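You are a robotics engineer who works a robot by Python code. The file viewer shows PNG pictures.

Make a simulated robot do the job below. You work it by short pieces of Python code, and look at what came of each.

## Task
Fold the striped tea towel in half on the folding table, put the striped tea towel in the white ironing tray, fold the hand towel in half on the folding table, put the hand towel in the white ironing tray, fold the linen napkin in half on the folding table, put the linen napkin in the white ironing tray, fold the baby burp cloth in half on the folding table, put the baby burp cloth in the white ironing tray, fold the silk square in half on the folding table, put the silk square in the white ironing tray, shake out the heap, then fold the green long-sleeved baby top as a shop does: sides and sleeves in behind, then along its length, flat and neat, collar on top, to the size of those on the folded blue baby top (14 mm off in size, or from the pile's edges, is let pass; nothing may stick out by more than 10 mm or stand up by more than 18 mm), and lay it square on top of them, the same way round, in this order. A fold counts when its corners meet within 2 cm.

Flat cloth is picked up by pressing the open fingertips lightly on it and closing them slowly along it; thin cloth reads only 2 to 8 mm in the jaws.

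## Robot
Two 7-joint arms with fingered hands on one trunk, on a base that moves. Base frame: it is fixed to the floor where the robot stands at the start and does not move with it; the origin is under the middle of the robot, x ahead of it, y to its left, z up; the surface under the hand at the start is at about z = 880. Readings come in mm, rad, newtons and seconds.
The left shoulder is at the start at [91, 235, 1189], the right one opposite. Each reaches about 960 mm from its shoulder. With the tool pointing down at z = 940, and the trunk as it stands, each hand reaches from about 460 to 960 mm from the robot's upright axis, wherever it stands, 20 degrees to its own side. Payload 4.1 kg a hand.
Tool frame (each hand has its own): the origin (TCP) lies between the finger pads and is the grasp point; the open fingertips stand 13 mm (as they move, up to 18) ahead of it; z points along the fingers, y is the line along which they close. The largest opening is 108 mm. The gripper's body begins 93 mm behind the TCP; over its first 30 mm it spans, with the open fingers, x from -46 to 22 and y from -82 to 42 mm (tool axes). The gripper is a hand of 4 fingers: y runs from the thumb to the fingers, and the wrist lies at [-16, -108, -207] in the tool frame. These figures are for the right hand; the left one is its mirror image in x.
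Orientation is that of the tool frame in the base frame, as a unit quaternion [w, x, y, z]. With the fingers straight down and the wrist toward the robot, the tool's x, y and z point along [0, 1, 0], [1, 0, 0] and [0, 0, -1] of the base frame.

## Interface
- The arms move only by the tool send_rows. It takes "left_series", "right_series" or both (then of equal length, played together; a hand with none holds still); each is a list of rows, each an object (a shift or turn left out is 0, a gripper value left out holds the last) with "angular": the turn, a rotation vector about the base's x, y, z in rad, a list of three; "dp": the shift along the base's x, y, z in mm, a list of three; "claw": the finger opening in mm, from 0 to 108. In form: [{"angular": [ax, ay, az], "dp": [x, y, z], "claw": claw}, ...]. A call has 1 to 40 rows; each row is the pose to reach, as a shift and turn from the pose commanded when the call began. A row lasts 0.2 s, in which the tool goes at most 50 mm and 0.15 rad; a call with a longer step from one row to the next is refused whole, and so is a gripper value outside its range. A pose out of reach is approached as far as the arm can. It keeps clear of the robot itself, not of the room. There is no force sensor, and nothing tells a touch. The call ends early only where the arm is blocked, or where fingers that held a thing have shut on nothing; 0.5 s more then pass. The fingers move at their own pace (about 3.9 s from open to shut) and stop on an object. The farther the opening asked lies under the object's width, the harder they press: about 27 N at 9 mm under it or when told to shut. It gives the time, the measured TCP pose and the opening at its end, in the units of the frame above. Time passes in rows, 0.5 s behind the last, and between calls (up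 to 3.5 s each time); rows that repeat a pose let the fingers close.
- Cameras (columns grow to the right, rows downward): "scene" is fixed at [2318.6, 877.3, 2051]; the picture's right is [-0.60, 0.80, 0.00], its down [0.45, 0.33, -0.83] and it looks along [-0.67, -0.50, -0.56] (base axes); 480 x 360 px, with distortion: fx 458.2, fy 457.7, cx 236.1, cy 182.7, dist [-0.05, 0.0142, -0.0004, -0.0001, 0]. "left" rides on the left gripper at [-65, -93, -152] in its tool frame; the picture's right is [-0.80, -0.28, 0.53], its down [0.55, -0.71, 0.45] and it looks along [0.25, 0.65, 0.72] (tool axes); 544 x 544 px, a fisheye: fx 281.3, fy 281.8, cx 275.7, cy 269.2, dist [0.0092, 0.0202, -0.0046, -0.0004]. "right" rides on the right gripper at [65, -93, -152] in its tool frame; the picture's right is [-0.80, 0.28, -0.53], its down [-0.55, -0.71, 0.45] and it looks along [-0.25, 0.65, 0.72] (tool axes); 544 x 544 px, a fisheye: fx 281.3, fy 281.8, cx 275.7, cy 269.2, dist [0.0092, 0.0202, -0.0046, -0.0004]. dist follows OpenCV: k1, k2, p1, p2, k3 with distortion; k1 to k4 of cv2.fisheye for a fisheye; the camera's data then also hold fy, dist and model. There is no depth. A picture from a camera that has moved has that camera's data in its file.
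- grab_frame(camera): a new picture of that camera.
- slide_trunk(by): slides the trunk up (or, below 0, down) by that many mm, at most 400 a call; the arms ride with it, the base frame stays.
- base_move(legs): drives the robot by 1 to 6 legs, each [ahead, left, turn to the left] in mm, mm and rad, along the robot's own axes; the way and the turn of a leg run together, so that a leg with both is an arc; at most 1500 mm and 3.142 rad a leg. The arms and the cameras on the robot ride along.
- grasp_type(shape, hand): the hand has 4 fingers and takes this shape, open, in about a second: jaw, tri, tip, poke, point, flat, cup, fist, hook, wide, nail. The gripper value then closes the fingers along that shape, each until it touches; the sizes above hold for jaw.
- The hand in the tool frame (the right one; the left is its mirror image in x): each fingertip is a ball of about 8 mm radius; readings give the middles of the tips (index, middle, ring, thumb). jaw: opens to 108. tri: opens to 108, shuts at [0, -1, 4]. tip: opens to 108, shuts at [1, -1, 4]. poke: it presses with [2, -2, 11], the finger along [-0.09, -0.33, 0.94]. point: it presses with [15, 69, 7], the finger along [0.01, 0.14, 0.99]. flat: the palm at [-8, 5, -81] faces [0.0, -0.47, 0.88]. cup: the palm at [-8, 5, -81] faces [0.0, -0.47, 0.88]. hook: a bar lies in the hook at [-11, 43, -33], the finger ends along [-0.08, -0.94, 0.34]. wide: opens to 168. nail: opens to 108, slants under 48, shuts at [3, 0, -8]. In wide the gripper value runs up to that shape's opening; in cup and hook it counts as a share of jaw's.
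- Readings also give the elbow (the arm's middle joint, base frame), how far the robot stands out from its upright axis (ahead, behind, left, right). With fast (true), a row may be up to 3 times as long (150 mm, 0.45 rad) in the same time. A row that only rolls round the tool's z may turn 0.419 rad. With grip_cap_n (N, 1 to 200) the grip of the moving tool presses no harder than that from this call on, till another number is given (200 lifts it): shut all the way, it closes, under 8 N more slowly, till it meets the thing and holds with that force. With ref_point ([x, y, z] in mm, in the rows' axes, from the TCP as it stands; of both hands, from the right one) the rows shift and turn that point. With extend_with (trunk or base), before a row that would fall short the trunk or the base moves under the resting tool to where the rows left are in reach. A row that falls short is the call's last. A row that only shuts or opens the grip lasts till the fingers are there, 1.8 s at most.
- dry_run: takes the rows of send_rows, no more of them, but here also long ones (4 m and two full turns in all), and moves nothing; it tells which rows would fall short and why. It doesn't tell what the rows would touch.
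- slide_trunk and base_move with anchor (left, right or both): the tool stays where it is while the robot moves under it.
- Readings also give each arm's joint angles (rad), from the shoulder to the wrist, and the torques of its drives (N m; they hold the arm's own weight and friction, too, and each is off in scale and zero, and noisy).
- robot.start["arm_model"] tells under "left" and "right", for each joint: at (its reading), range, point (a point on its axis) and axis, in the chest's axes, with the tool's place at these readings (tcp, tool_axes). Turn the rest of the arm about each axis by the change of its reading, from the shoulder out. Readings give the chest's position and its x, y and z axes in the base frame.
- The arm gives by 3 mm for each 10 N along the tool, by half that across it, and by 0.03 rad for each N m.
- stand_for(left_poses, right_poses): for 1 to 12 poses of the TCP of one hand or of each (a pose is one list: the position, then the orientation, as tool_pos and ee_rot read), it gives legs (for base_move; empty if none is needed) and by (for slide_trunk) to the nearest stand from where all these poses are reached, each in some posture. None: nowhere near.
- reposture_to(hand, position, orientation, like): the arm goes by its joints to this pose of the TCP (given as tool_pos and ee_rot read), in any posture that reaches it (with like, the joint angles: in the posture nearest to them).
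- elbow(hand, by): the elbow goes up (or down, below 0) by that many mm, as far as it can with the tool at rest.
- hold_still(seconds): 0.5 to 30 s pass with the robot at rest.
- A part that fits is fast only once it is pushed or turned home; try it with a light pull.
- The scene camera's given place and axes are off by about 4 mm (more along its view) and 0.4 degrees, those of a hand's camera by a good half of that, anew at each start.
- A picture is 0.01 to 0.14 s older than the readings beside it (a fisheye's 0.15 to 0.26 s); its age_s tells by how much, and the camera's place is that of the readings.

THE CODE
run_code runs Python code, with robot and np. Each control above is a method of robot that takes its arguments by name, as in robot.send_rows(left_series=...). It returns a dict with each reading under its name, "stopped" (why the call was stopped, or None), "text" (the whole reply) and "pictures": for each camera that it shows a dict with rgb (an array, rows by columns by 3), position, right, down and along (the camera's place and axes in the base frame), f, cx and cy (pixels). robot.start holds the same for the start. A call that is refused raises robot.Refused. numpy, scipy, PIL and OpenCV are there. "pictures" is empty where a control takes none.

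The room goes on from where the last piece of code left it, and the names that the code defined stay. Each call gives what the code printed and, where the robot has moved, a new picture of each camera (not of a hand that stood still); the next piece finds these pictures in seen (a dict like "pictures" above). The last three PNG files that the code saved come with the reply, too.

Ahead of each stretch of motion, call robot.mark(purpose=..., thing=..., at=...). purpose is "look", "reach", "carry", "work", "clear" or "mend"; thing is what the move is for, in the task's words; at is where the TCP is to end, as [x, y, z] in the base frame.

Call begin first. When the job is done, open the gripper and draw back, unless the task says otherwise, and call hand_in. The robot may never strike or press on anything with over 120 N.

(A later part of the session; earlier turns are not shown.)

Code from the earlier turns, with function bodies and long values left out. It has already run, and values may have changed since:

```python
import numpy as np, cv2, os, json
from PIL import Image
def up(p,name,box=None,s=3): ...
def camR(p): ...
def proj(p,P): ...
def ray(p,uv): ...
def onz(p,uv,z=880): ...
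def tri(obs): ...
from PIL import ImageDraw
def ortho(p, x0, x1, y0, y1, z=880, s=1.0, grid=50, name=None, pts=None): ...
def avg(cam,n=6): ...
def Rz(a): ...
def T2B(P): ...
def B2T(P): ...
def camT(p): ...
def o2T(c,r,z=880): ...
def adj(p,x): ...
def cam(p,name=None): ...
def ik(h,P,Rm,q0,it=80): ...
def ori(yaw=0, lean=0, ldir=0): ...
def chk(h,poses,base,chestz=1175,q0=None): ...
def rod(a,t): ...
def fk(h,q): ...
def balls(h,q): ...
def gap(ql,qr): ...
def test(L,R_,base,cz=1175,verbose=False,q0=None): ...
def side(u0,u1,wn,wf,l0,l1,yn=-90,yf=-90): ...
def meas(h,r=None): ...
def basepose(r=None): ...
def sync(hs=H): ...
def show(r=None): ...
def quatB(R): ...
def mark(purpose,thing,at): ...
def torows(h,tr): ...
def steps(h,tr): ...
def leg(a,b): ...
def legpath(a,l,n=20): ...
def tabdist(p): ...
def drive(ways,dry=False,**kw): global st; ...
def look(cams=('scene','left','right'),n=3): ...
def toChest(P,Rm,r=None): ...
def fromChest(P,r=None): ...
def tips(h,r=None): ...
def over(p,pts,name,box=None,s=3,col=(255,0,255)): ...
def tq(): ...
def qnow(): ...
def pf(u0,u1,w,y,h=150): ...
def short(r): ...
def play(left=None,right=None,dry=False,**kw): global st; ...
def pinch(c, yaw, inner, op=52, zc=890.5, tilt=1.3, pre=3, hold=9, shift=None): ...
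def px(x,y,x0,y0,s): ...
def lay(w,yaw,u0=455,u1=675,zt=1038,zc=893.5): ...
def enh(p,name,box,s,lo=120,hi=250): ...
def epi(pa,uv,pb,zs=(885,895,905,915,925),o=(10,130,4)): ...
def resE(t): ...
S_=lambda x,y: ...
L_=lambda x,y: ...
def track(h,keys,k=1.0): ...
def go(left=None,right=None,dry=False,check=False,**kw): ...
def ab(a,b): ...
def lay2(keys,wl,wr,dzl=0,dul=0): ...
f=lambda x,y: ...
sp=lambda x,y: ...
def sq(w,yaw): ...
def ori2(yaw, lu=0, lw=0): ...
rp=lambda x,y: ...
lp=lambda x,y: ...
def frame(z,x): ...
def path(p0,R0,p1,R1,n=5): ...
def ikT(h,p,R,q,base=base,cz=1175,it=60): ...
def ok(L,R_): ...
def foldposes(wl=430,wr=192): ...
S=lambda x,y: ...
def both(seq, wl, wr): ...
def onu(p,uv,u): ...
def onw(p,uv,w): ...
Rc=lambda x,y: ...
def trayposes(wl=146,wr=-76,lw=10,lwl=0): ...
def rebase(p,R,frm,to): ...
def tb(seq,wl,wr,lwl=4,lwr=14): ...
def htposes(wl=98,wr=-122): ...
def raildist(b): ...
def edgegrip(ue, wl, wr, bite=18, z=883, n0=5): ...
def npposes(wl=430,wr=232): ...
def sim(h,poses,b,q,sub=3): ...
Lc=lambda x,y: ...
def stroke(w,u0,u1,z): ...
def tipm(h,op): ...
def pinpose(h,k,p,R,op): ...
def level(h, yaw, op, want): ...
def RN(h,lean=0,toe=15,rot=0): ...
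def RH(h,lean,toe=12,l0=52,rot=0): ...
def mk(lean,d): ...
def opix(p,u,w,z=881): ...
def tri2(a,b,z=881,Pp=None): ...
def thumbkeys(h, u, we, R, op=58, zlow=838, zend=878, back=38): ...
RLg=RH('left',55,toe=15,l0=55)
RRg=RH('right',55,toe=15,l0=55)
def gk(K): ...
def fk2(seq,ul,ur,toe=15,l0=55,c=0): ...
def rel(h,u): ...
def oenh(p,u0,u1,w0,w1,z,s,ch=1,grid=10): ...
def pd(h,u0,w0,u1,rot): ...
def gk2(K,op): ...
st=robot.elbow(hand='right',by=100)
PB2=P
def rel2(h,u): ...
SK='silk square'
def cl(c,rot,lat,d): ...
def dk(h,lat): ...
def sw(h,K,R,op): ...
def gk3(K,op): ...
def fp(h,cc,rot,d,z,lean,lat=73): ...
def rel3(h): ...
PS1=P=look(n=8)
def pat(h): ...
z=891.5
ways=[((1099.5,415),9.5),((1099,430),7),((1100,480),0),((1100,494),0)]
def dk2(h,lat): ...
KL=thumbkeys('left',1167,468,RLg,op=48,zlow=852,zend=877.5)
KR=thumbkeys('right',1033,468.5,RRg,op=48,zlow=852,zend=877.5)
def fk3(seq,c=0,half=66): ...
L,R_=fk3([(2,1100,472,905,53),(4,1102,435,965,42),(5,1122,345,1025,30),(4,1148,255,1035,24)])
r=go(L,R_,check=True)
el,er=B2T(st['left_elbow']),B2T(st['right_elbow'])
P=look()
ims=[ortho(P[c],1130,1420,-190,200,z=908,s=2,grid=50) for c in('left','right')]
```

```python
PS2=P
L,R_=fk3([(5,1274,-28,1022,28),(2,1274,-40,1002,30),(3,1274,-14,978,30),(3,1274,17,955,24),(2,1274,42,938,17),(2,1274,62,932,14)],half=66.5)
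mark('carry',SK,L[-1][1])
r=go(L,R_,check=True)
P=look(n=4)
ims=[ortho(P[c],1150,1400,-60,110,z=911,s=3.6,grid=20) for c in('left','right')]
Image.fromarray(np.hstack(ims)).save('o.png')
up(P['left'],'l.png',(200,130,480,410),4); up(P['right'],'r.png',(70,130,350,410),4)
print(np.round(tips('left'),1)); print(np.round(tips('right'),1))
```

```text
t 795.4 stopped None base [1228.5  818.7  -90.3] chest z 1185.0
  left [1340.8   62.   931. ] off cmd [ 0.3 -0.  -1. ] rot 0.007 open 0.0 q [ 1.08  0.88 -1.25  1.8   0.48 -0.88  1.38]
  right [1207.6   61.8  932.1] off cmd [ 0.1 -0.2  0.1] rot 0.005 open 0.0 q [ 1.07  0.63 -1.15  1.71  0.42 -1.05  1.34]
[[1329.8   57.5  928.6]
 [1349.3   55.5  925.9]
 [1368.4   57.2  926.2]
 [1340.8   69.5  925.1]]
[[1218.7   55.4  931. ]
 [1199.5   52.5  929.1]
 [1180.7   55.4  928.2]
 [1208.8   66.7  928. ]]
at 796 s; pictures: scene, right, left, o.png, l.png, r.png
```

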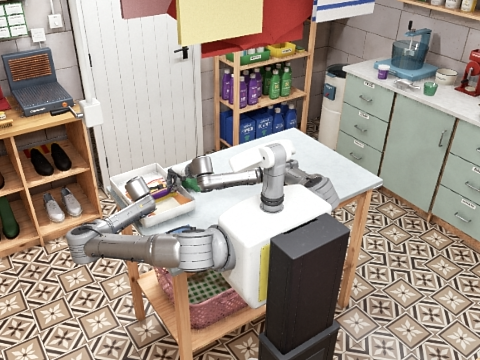

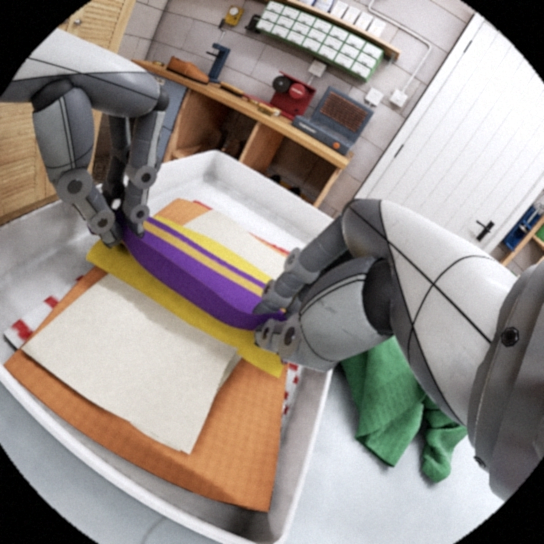

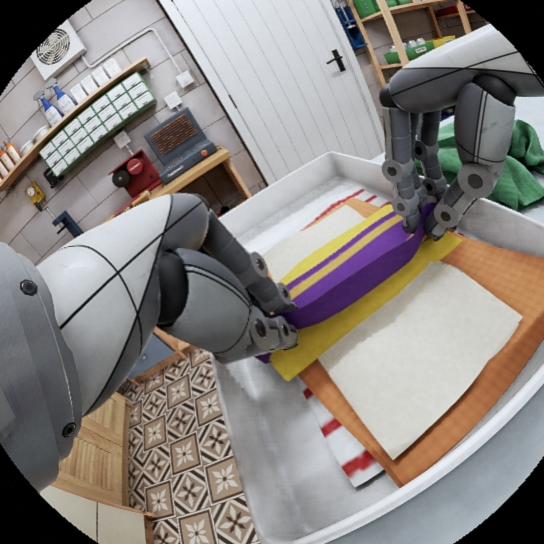

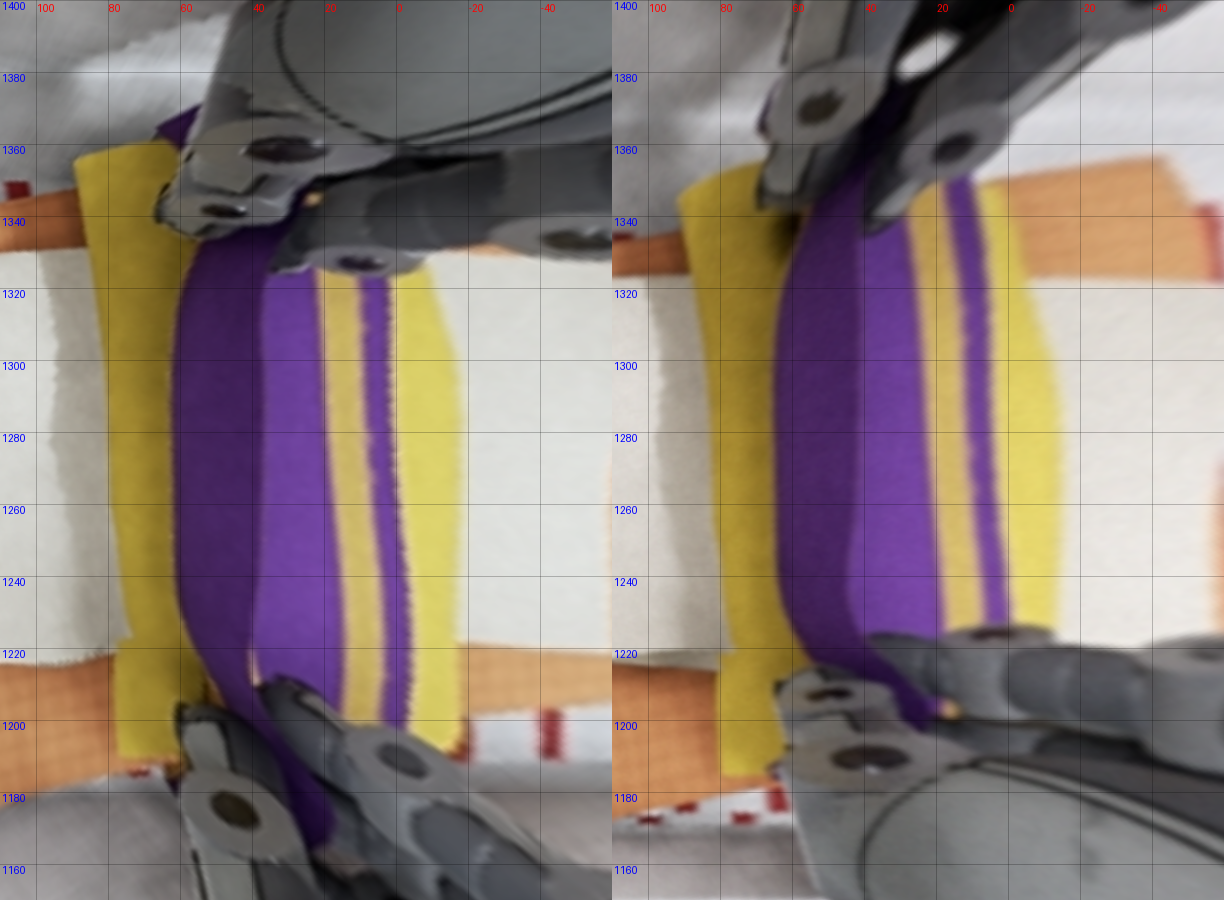

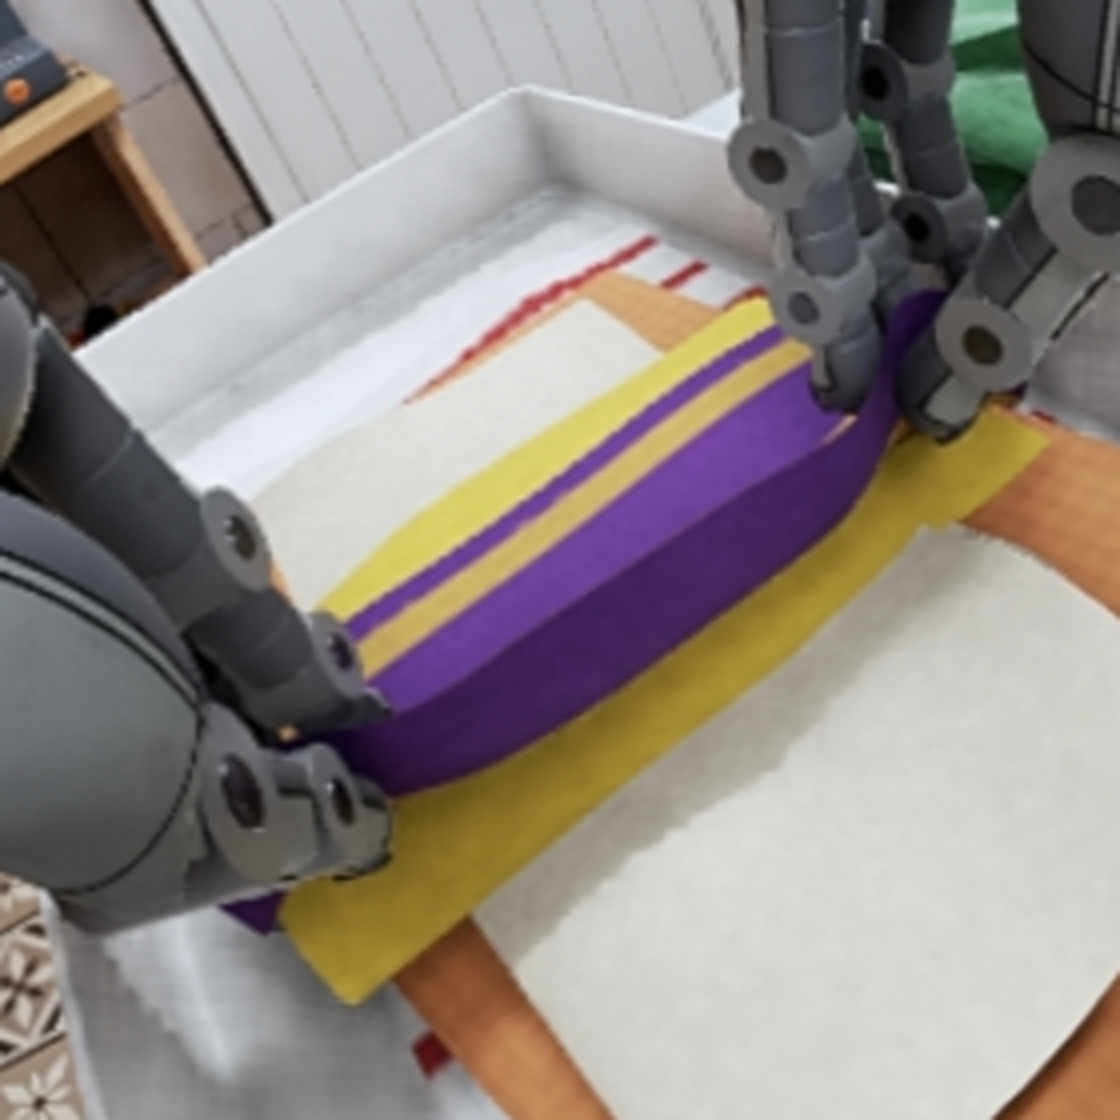

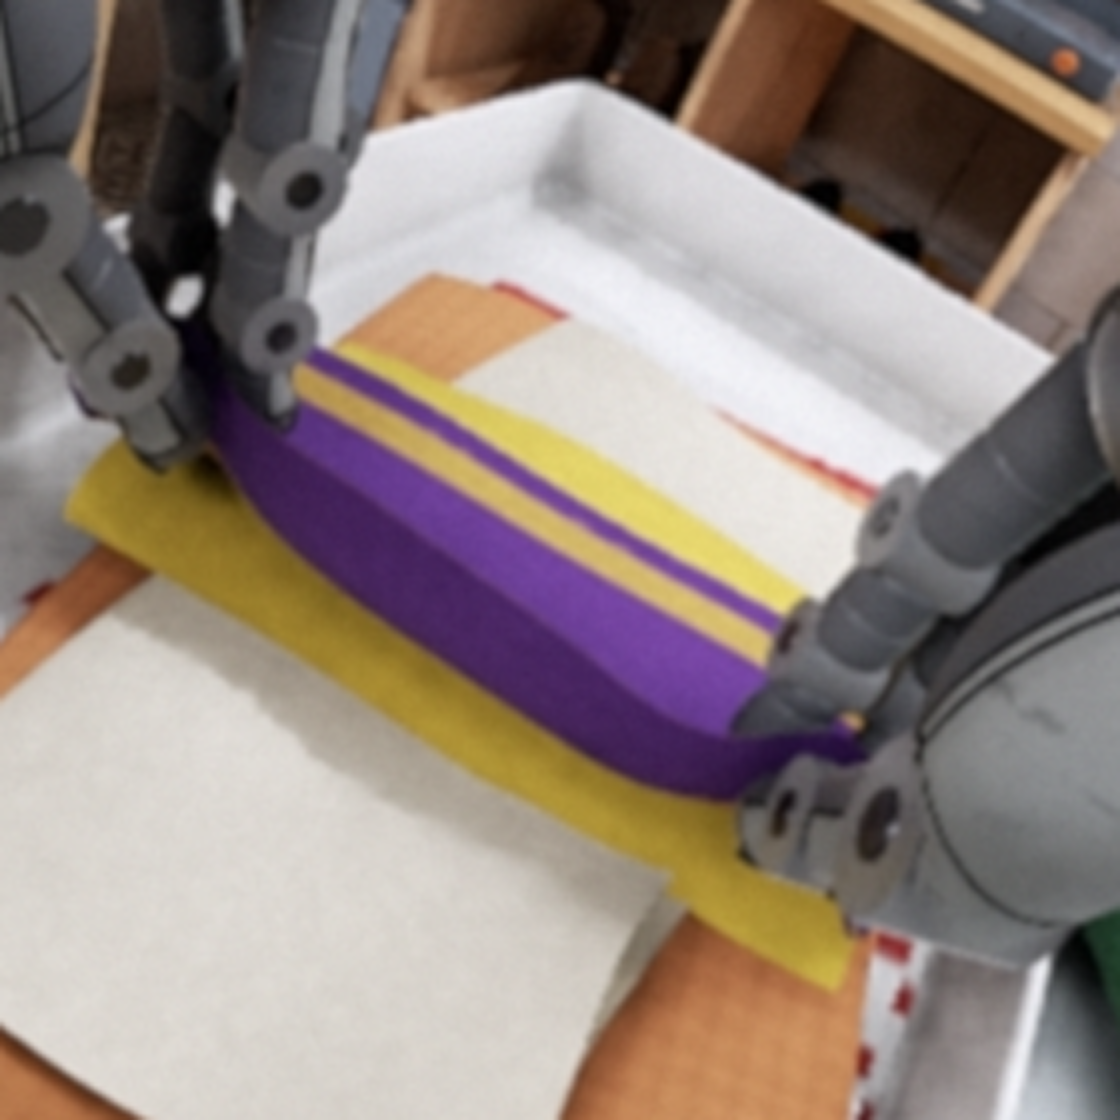

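```python
def rel2(h,u):
    return [(2,(u,63,933),RH(h,13,toe=15,l0=55),48),(8,(u,81,939),RH(h,4,toe=15,l0=55),48),(1,None,None,48),(4,(u,92,990),RH(h,2,toe=15,l0=55),48)]
mark('clear',SK,(1340,92,990))
r=go(rel2('left',1340.5),rel2('right',1207.5),check=True)
P=look(n=6)
ims=[ortho(P[c],1150,1400,-60,130,z=912,s=3.5,grid=20) for c in('left','right')]
Image.fromarray(np.hstack(ims)).save('o.png')
up(P['left'],'l.png',(200,130,480,410),4); up(P['right'],'r.png',(70,130,350,410),4)
```

```text
t 799.0 stopped None base [1228.5  818.7  -90.3] chest z 1185.8
  left [1340.6   92.   989.7] off cmd [ 0.1  0.  -0.3] rot 0.002 open 47.8 q [ 1.27  0.96 -1.25  1.88  0.92 -1.    1.28]
  right [1207.3   92.5  990.3] off cmd [-0.2  0.5  0.3] rot 0.002 open 45.6 q [ 1.22  0.7  -1.11  1.79  0.81 -1.2   1.29]
at 799 s; pictures: scene, right, left, o.png, l.png, r.png
```

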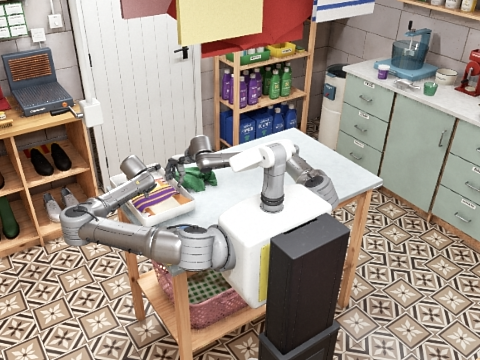

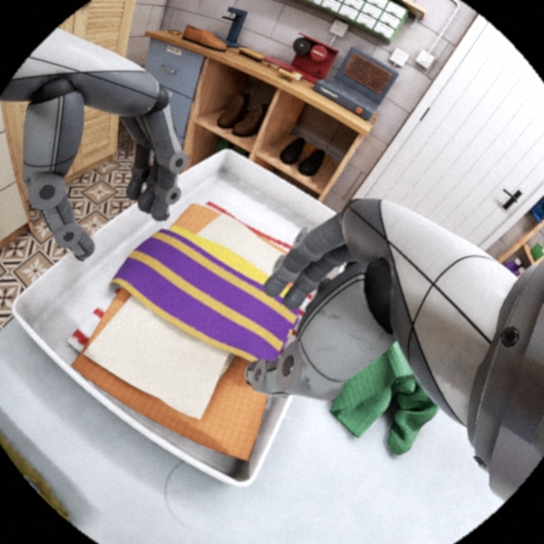

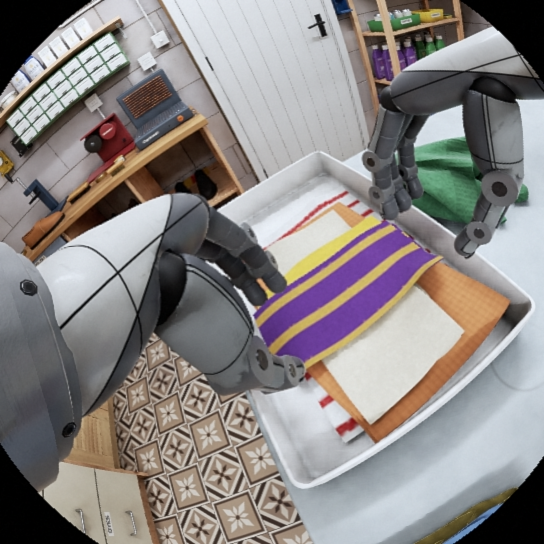

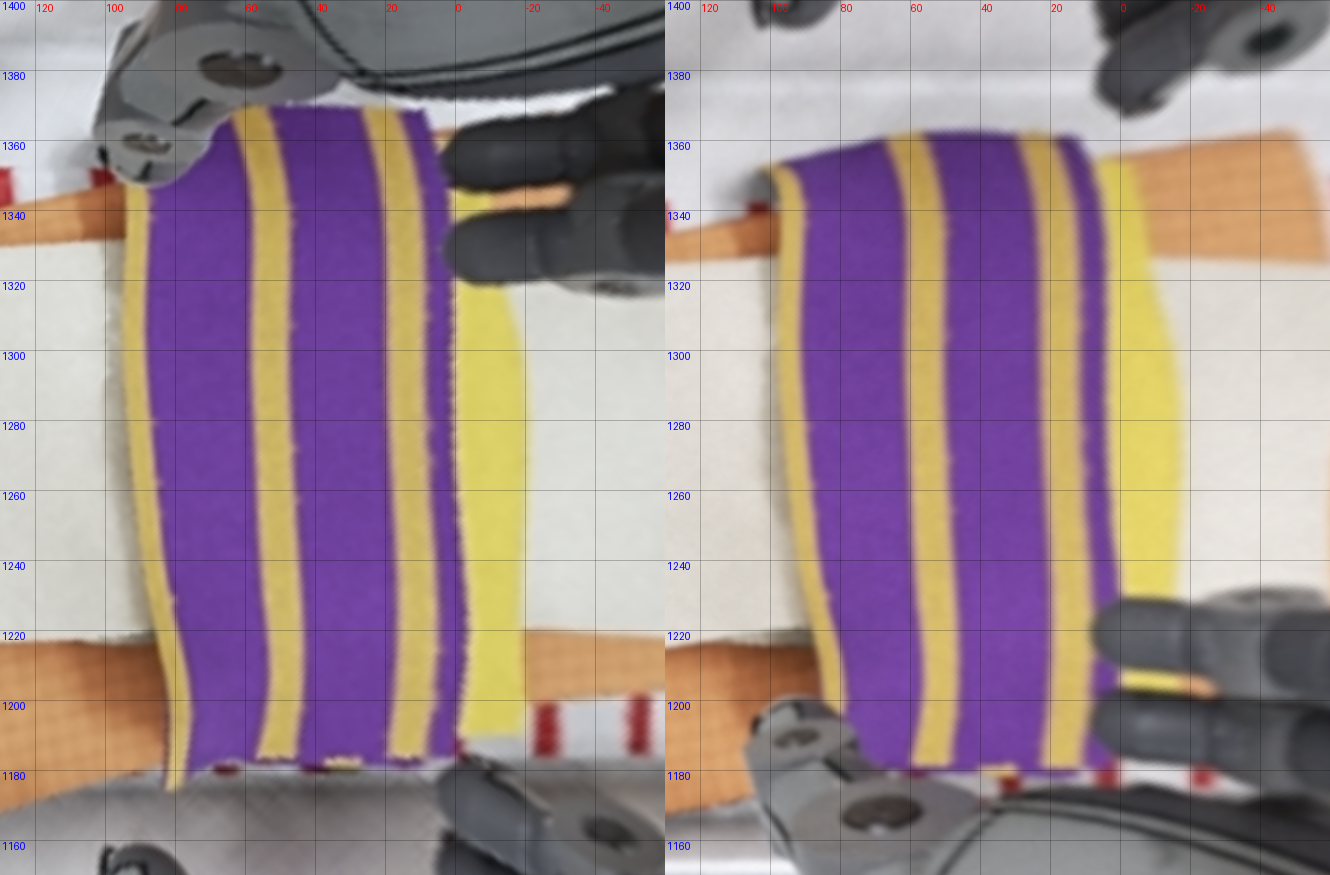

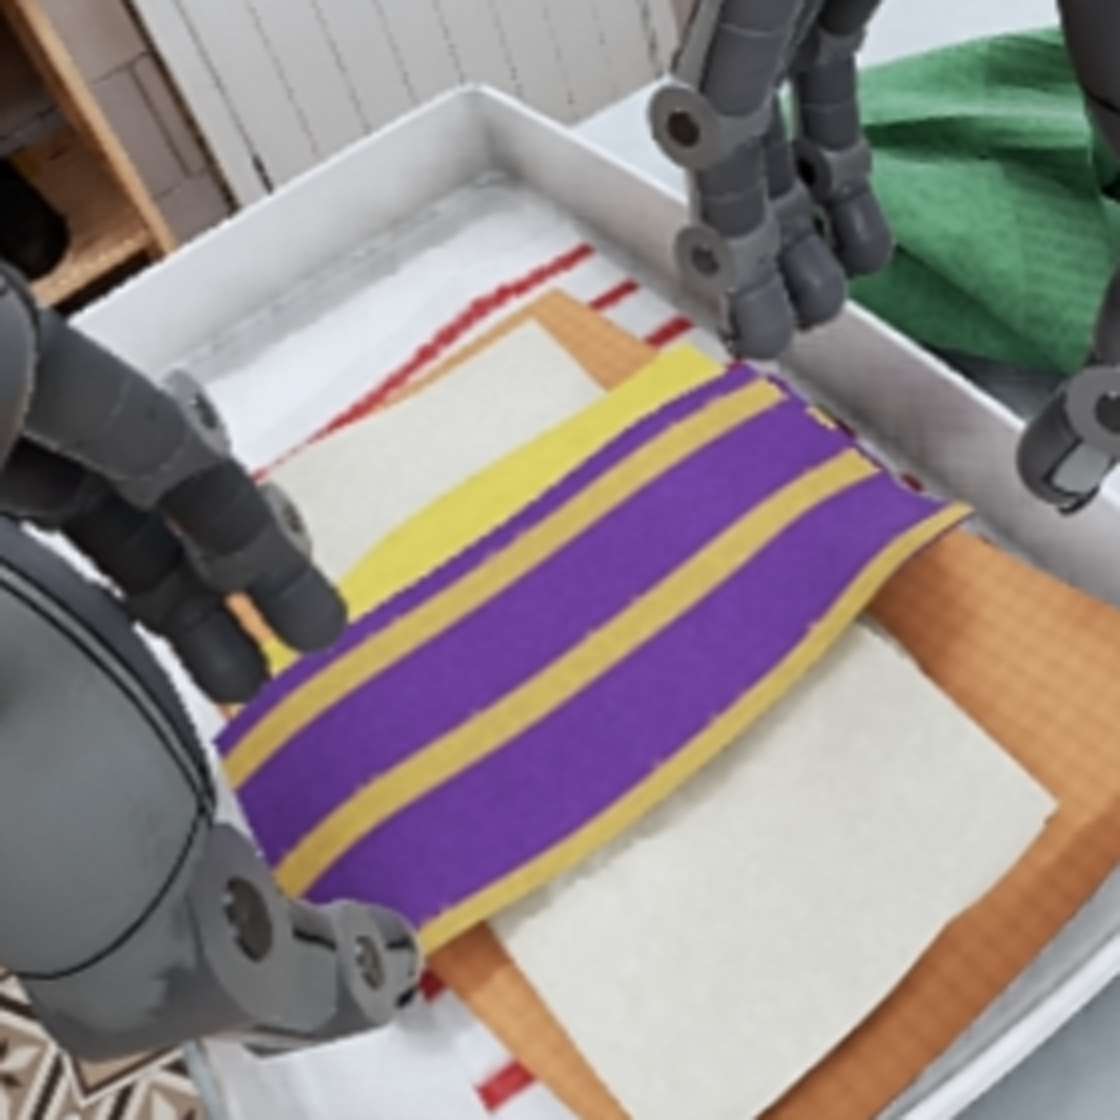

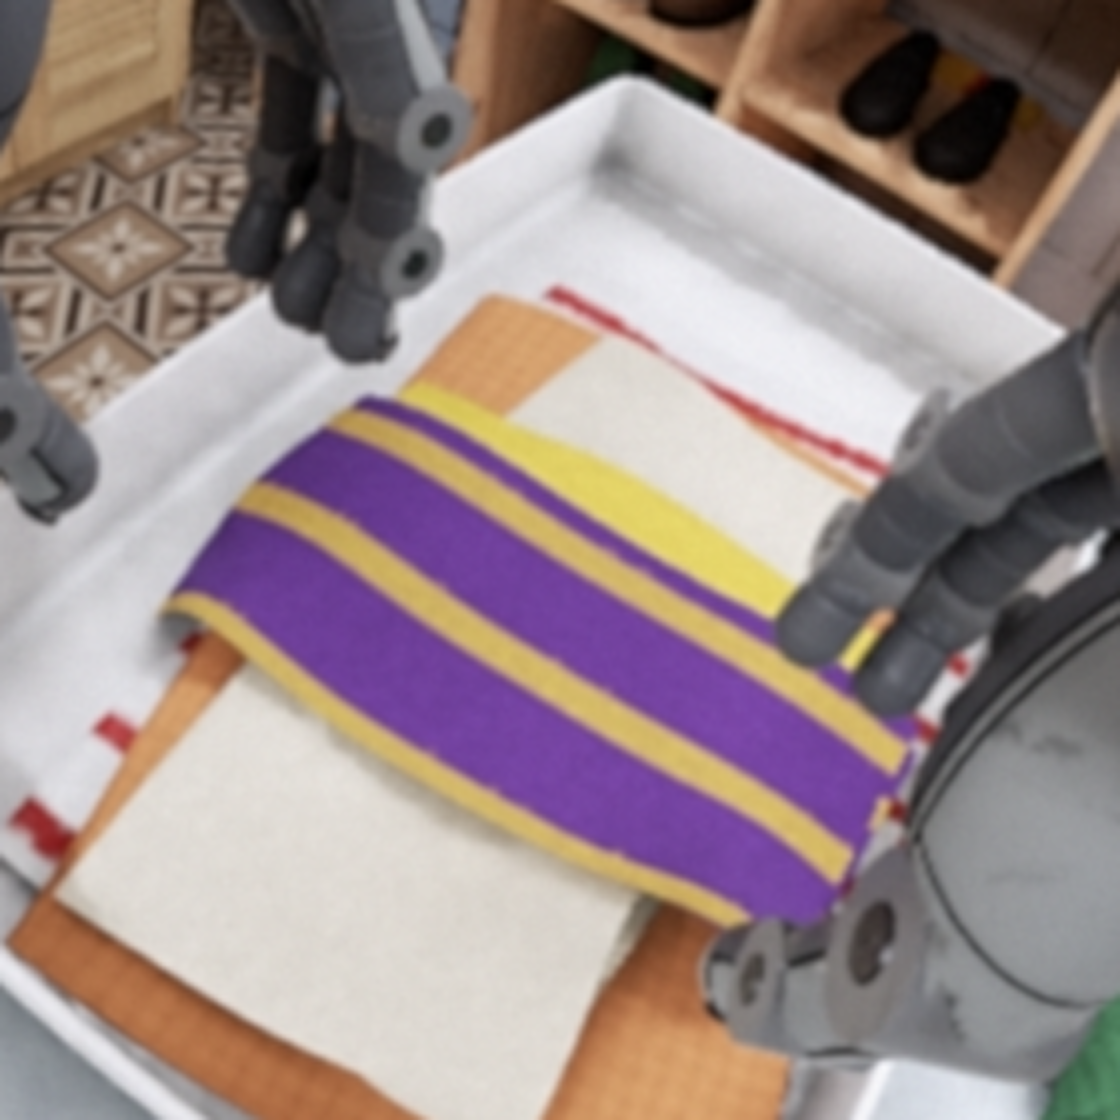

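```python
PS3=P
up(PS2['right'],'l.png',(260,340,420,530),6)
up(PB2['right'],'r.png',(270,340,420,510),6)
up(PS1['left'],'o.png',(190,85,310,185),9)
```

```text
at 799 s; pictures: l.png, r.png, o.png
```

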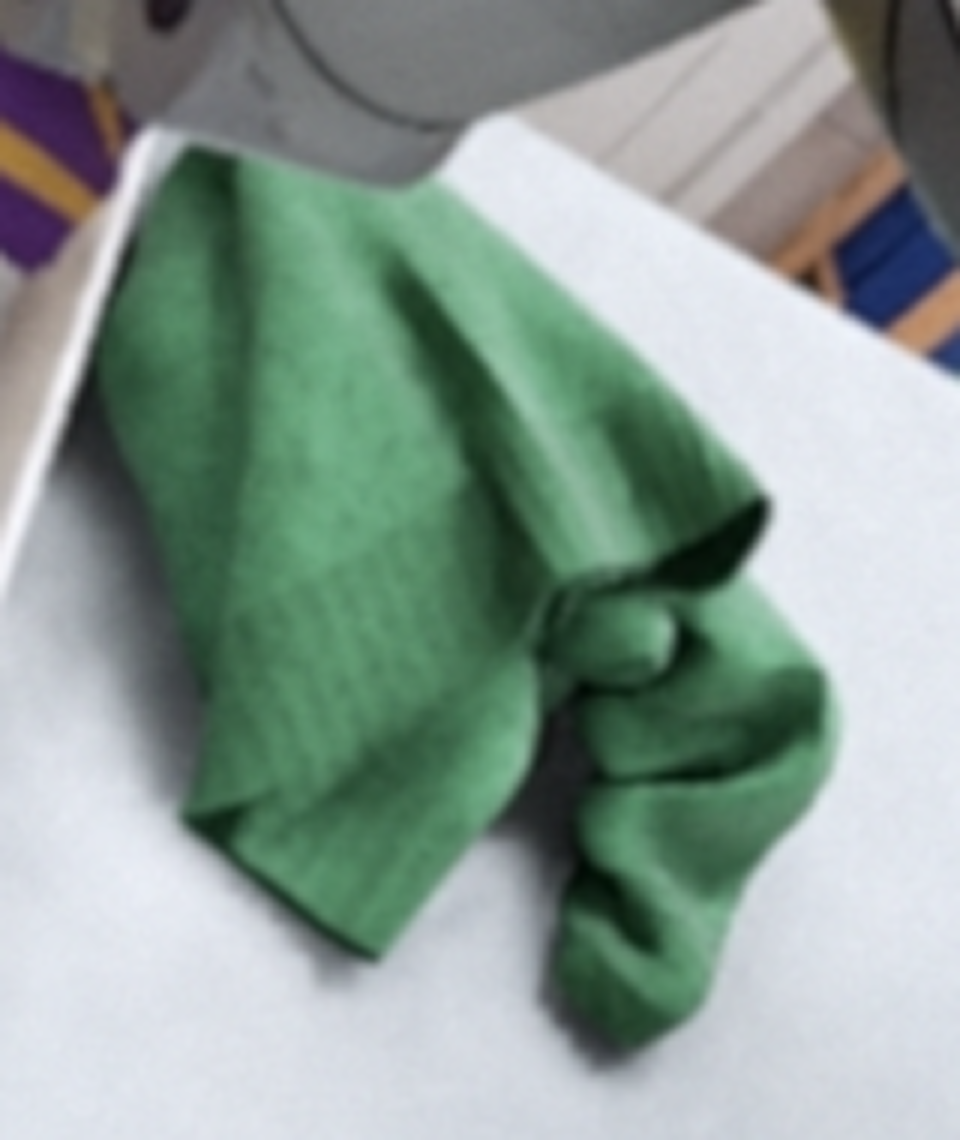

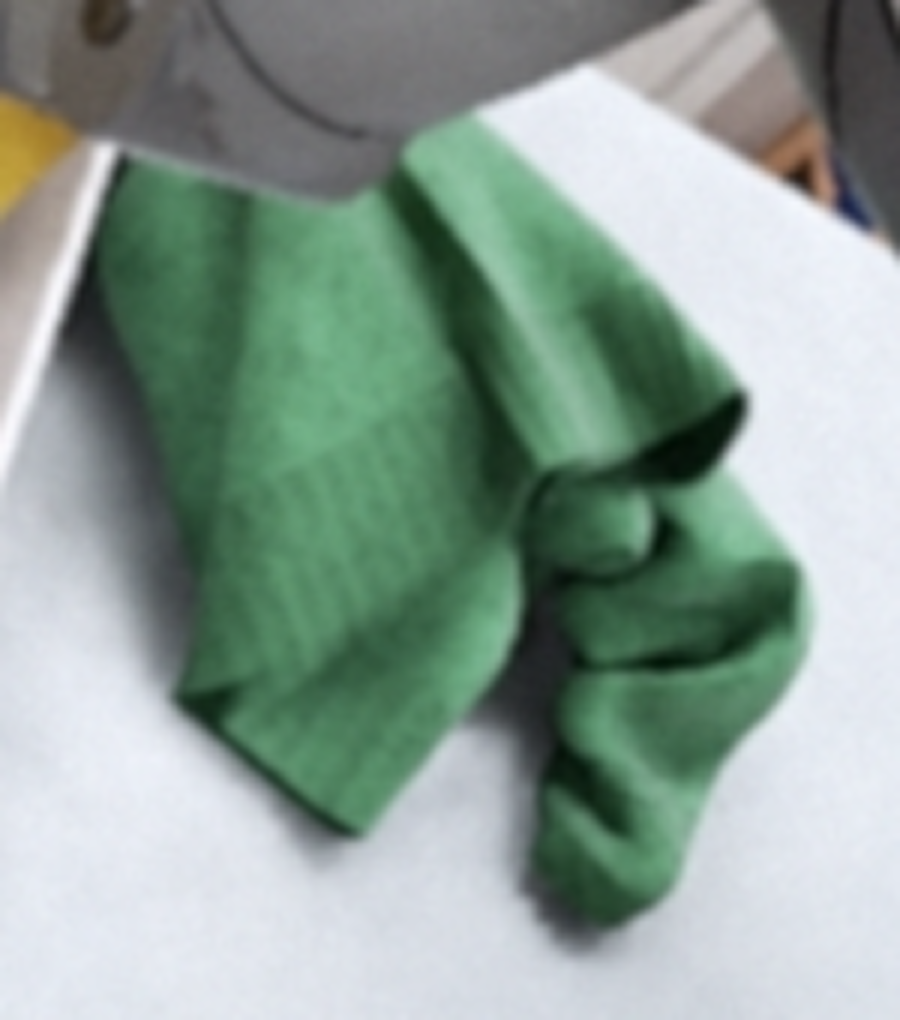

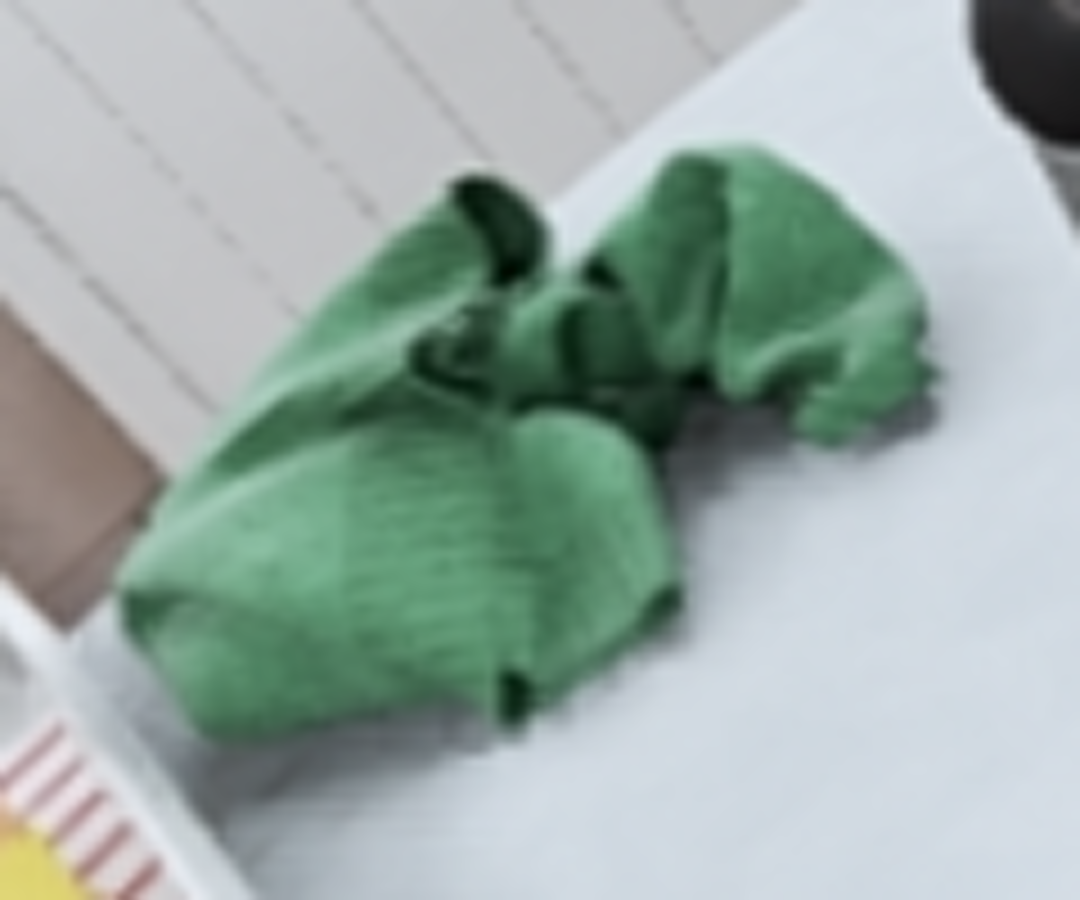

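```python
GT='green long-sleeved baby top'
mark('reach',GT,(1150,110,1010))
drive([(1060,822,-90)])
L=[(5,(1165,95,1015),RN('left',0,10),56)]; R_=[(5,(955,85,1015),RN('right',0,10),56)]
r=go(L,R_,check=True)
PG0=P=look(n=8)
up(P['left'],'l.png',(220,130,480,390),4); up(P['right'],'r.png',(70,130,330,390),4)
ims=[ortho(P[c],930,1180,-140,130,z=905,s=3,grid=20) for c in('left','right')]
Image.fromarray(np.hstack(ims)).save('o.png')
```

```text
leg [-2.8300e+00 -1.6851e+02  1.0000e-02] least distance to the table 343.0
t 801.1 stopped None base [1059.2  819.4  -90.5] chest z 1185.8
  left [1176.9   94.9  989.4] off cmd [0. 0. 0.] rot 0.000 open 47.8 q [ 1.27  0.96 -1.25  1.88  0.92 -1.    1.28]
  right [1043.9   94.5  989.7] off cmd [0. 0. 0.] rot 0.000 open 45.6 q [ 1.22  0.7  -1.11  1.79  0.81 -1.2   1.29]
t 802.4 stopped None base [1059.4  819.4  -90.5] chest z 1185.8
  left [1165.1   94.7 1015.1] off cmd [ 0.1 -0.3  0.1] rot 0.005 open 55.6 q [ 1.41  0.88 -1.31  1.84  0.98 -1.21  1.2 ]
  right [ 954.1   85.  1014.7] off cmd [-0.9  0.  -0.3] rot 0.003 open 55.3 q [ 1.29  0.82 -1.12  1.79  0.93 -1.31  1.09]
at 802 s; pictures: scene, right, left, l.png, r.png, o.png
```

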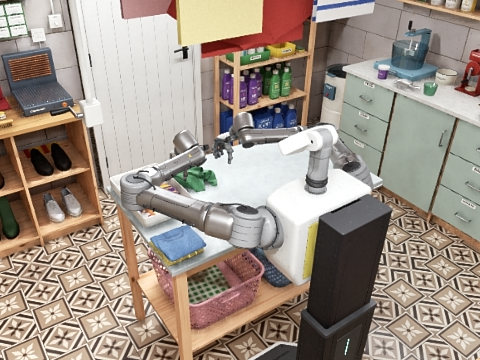

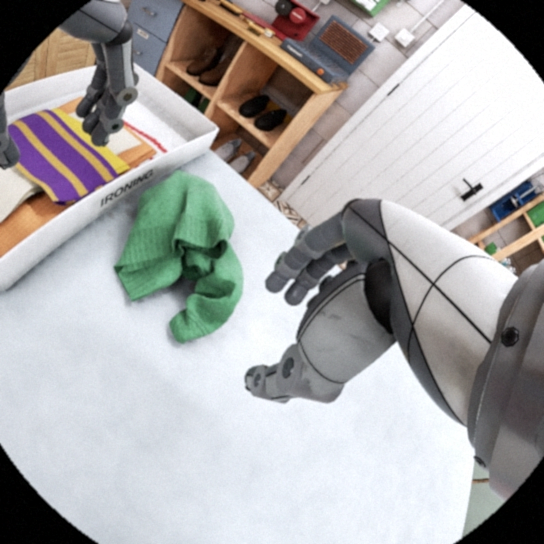

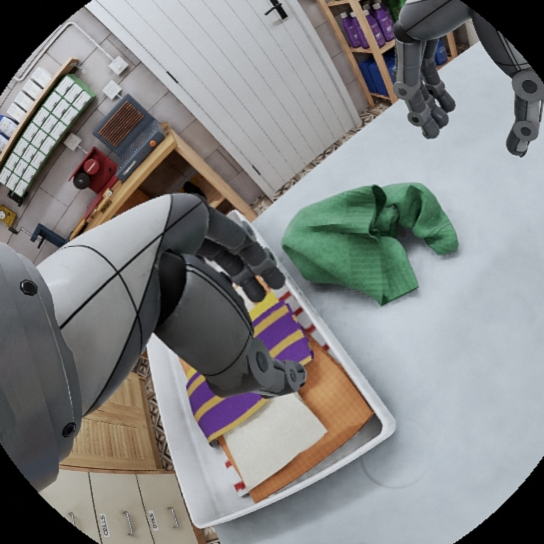

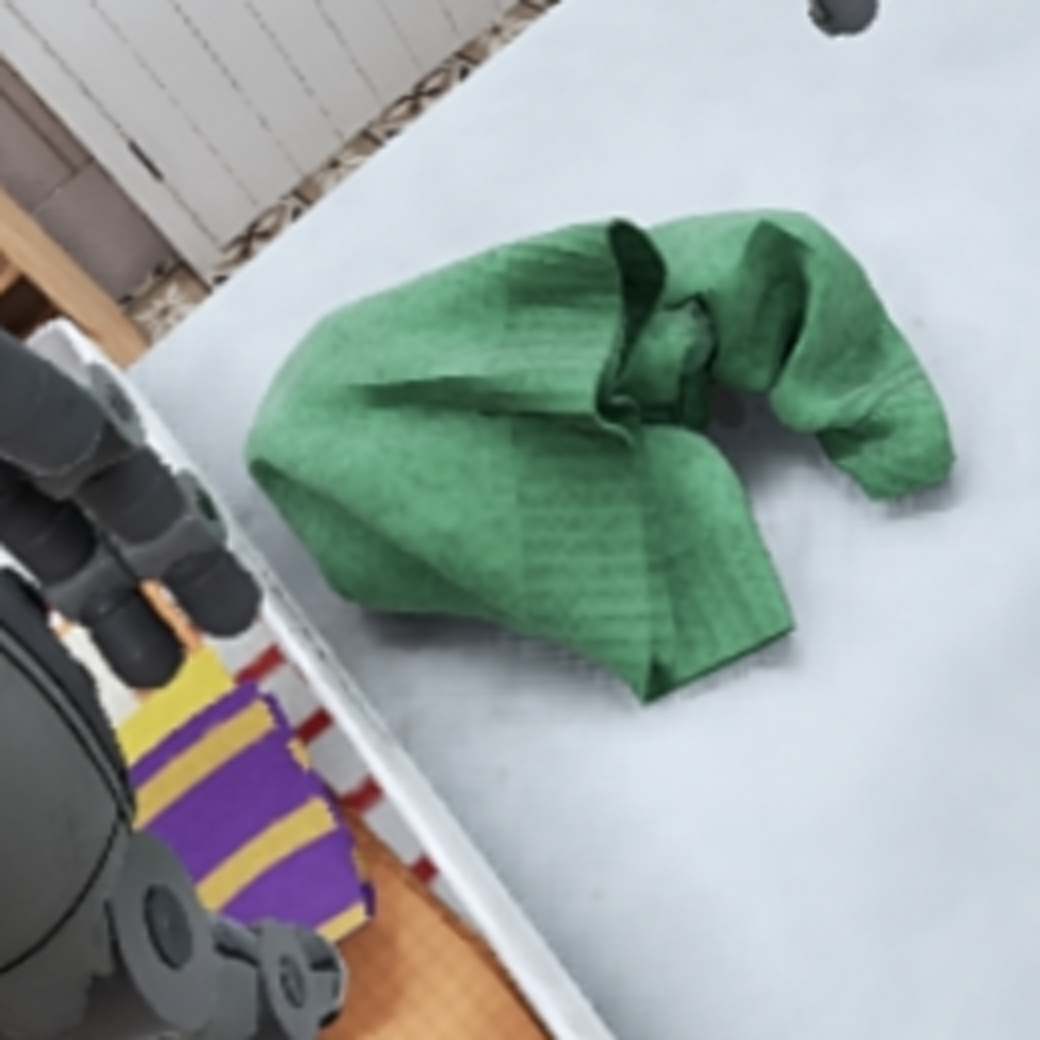

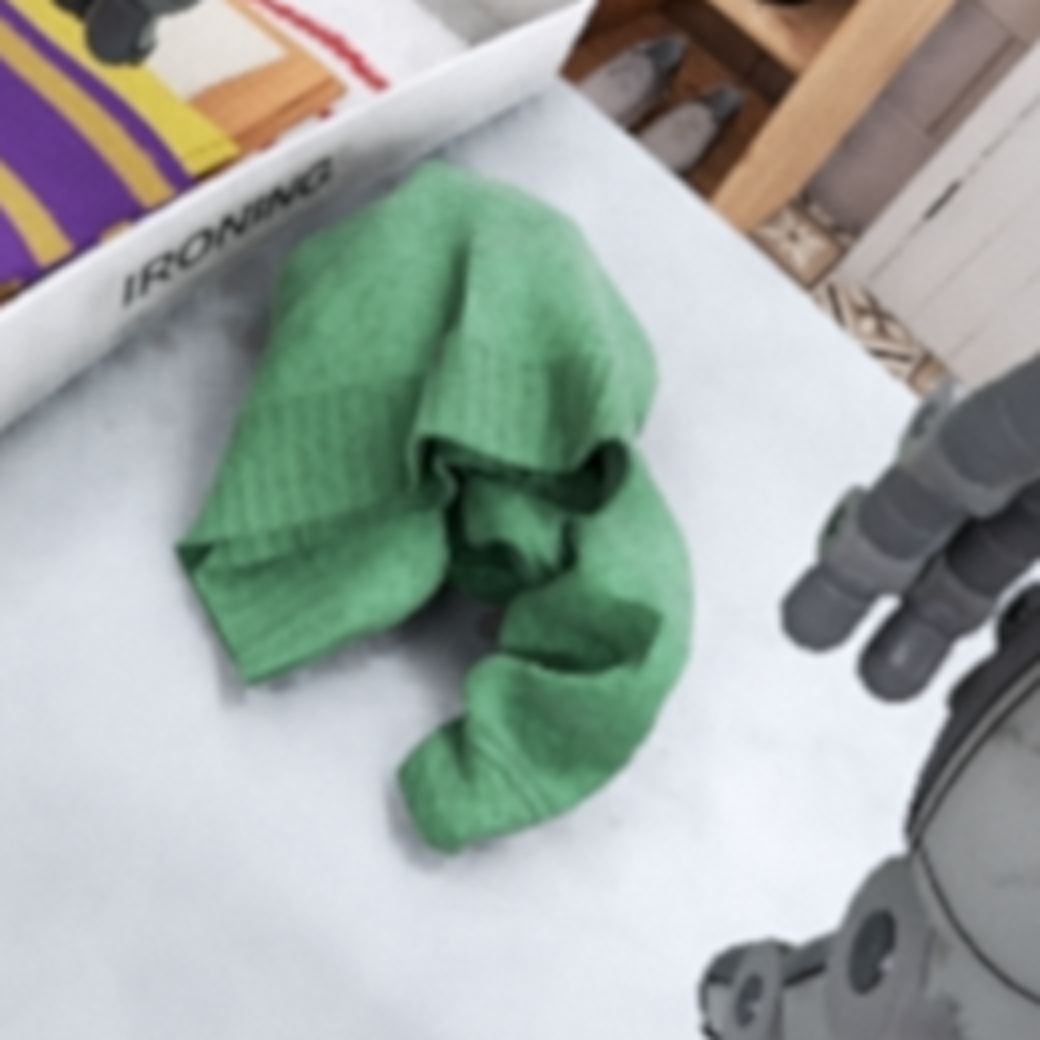

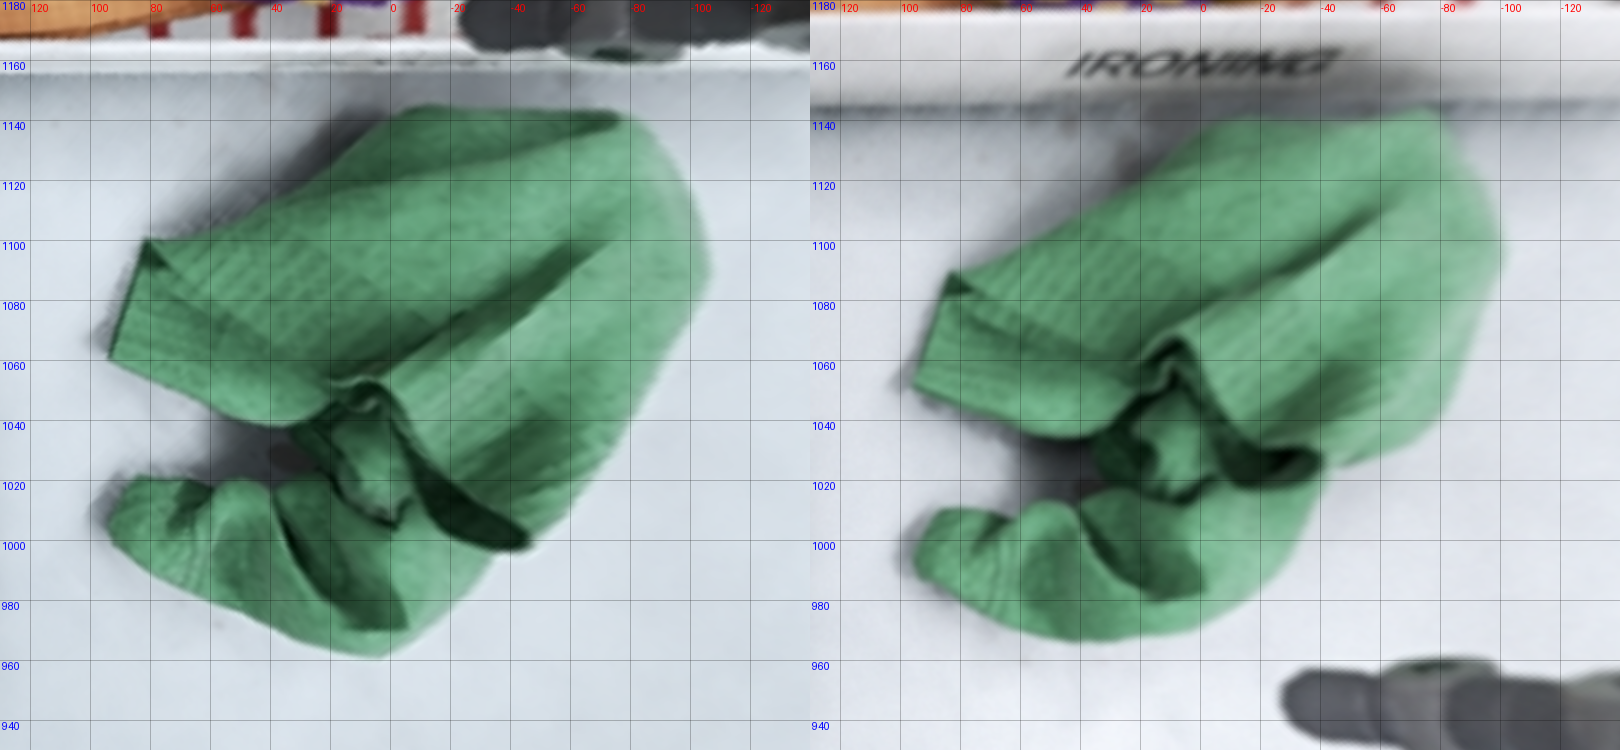

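```python
def cmp(Pp,c,half=40,s=12,name='o.png',pts=None):
    ims=[]
    for k in('left','right'):
        u,v=proj(Pp[k],np.array([c],float))[0]; x0,y0=int(u-half),int(v-half)
        im=Pp[k]['rgb'][max(y0,0):y0+2*half,max(x0,0):x0+2*half].astype(np.float32)
        im=cv2.resize(im,None,fx=s,fy=s,interpolation=cv2.INTER_LANCZOS4); im=np.clip((im/255)**0.7*255,0,255).astype(np.uint8)
        I=Image.fromarray(im); D=ImageDraw.Draw(I)
        if pts is not None:
            for i,q in enumerate(pts):
                a,b=proj(Pp[k],np.array([q],float))[0]; a=(a-max(x0,0)+.5)*s; b=(b-max(y0,0)+.5)*s; D.ellipse([a-4,b-4,a+4,b+4],outline=(255,0,255)); D.text((a+5,b-5),str(i),fill=(255,0,255))
        ims.append(np.array(I)); CMPO[k]=(max(x0,0),max(y0,0),s)
    h=min(i.shape[0] for i in ims); CMPO['W']=ims[0].shape[1]; CMPO['P']=Pp
    Image.fromarray(np.hstack([i[:h] for i in ims])).save(name)
CMPO={}
def t3(a,b):
    Pp=CMPO['P']; X,e=tri([(Pp['left'],px(*a,*CMPO['left'])),(Pp['right'],px(b[0]-CMPO['W'],b[1],*CMPO['right']))]); return np.round(X,1),e[0]
for n,a,b in[('F',(998,-46),(1026,-41)),('N',(1100,82),(1089,83)),('pleat',(1053,6),(1067,8)),('cuff1',(1061,93),(1052,95))]: print(n,tri2(a,b,905))
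cmp(P,(1030,-20,940),half=40,s=11)
```

```text
F (array([1021.2,    2. ,  955.5]), [0.8, 0.8])
N (array([1098.3,   70.9,  877.5]), [1.0, 1.0])
pleat (array([1059.9,   26.8,  933. ]), [0.3, 0.3])
cuff1 (array([1056.4,   85.7,  882.9]), [1.4, 1.4])
code276:7: RuntimeWarning: invalid value encountered in power
  im=cv2.resize(im,None,fx=s,fy=s,interpolation=cv2.INTER_LANCZOS4); im=np.clip((im/255)**0.7*255,0,255).astype(np.uint8)
code276:7: RuntimeWarning: invalid value encountered in cast
  im=cv2.resize(im,None,fx=s,fy=s,interpolation=cv2.INTER_LANCZOS4); im=np.clip((im/255)**0.7*255,0,255).astype(np.uint8)
at 802 s; pictures: o.png
```

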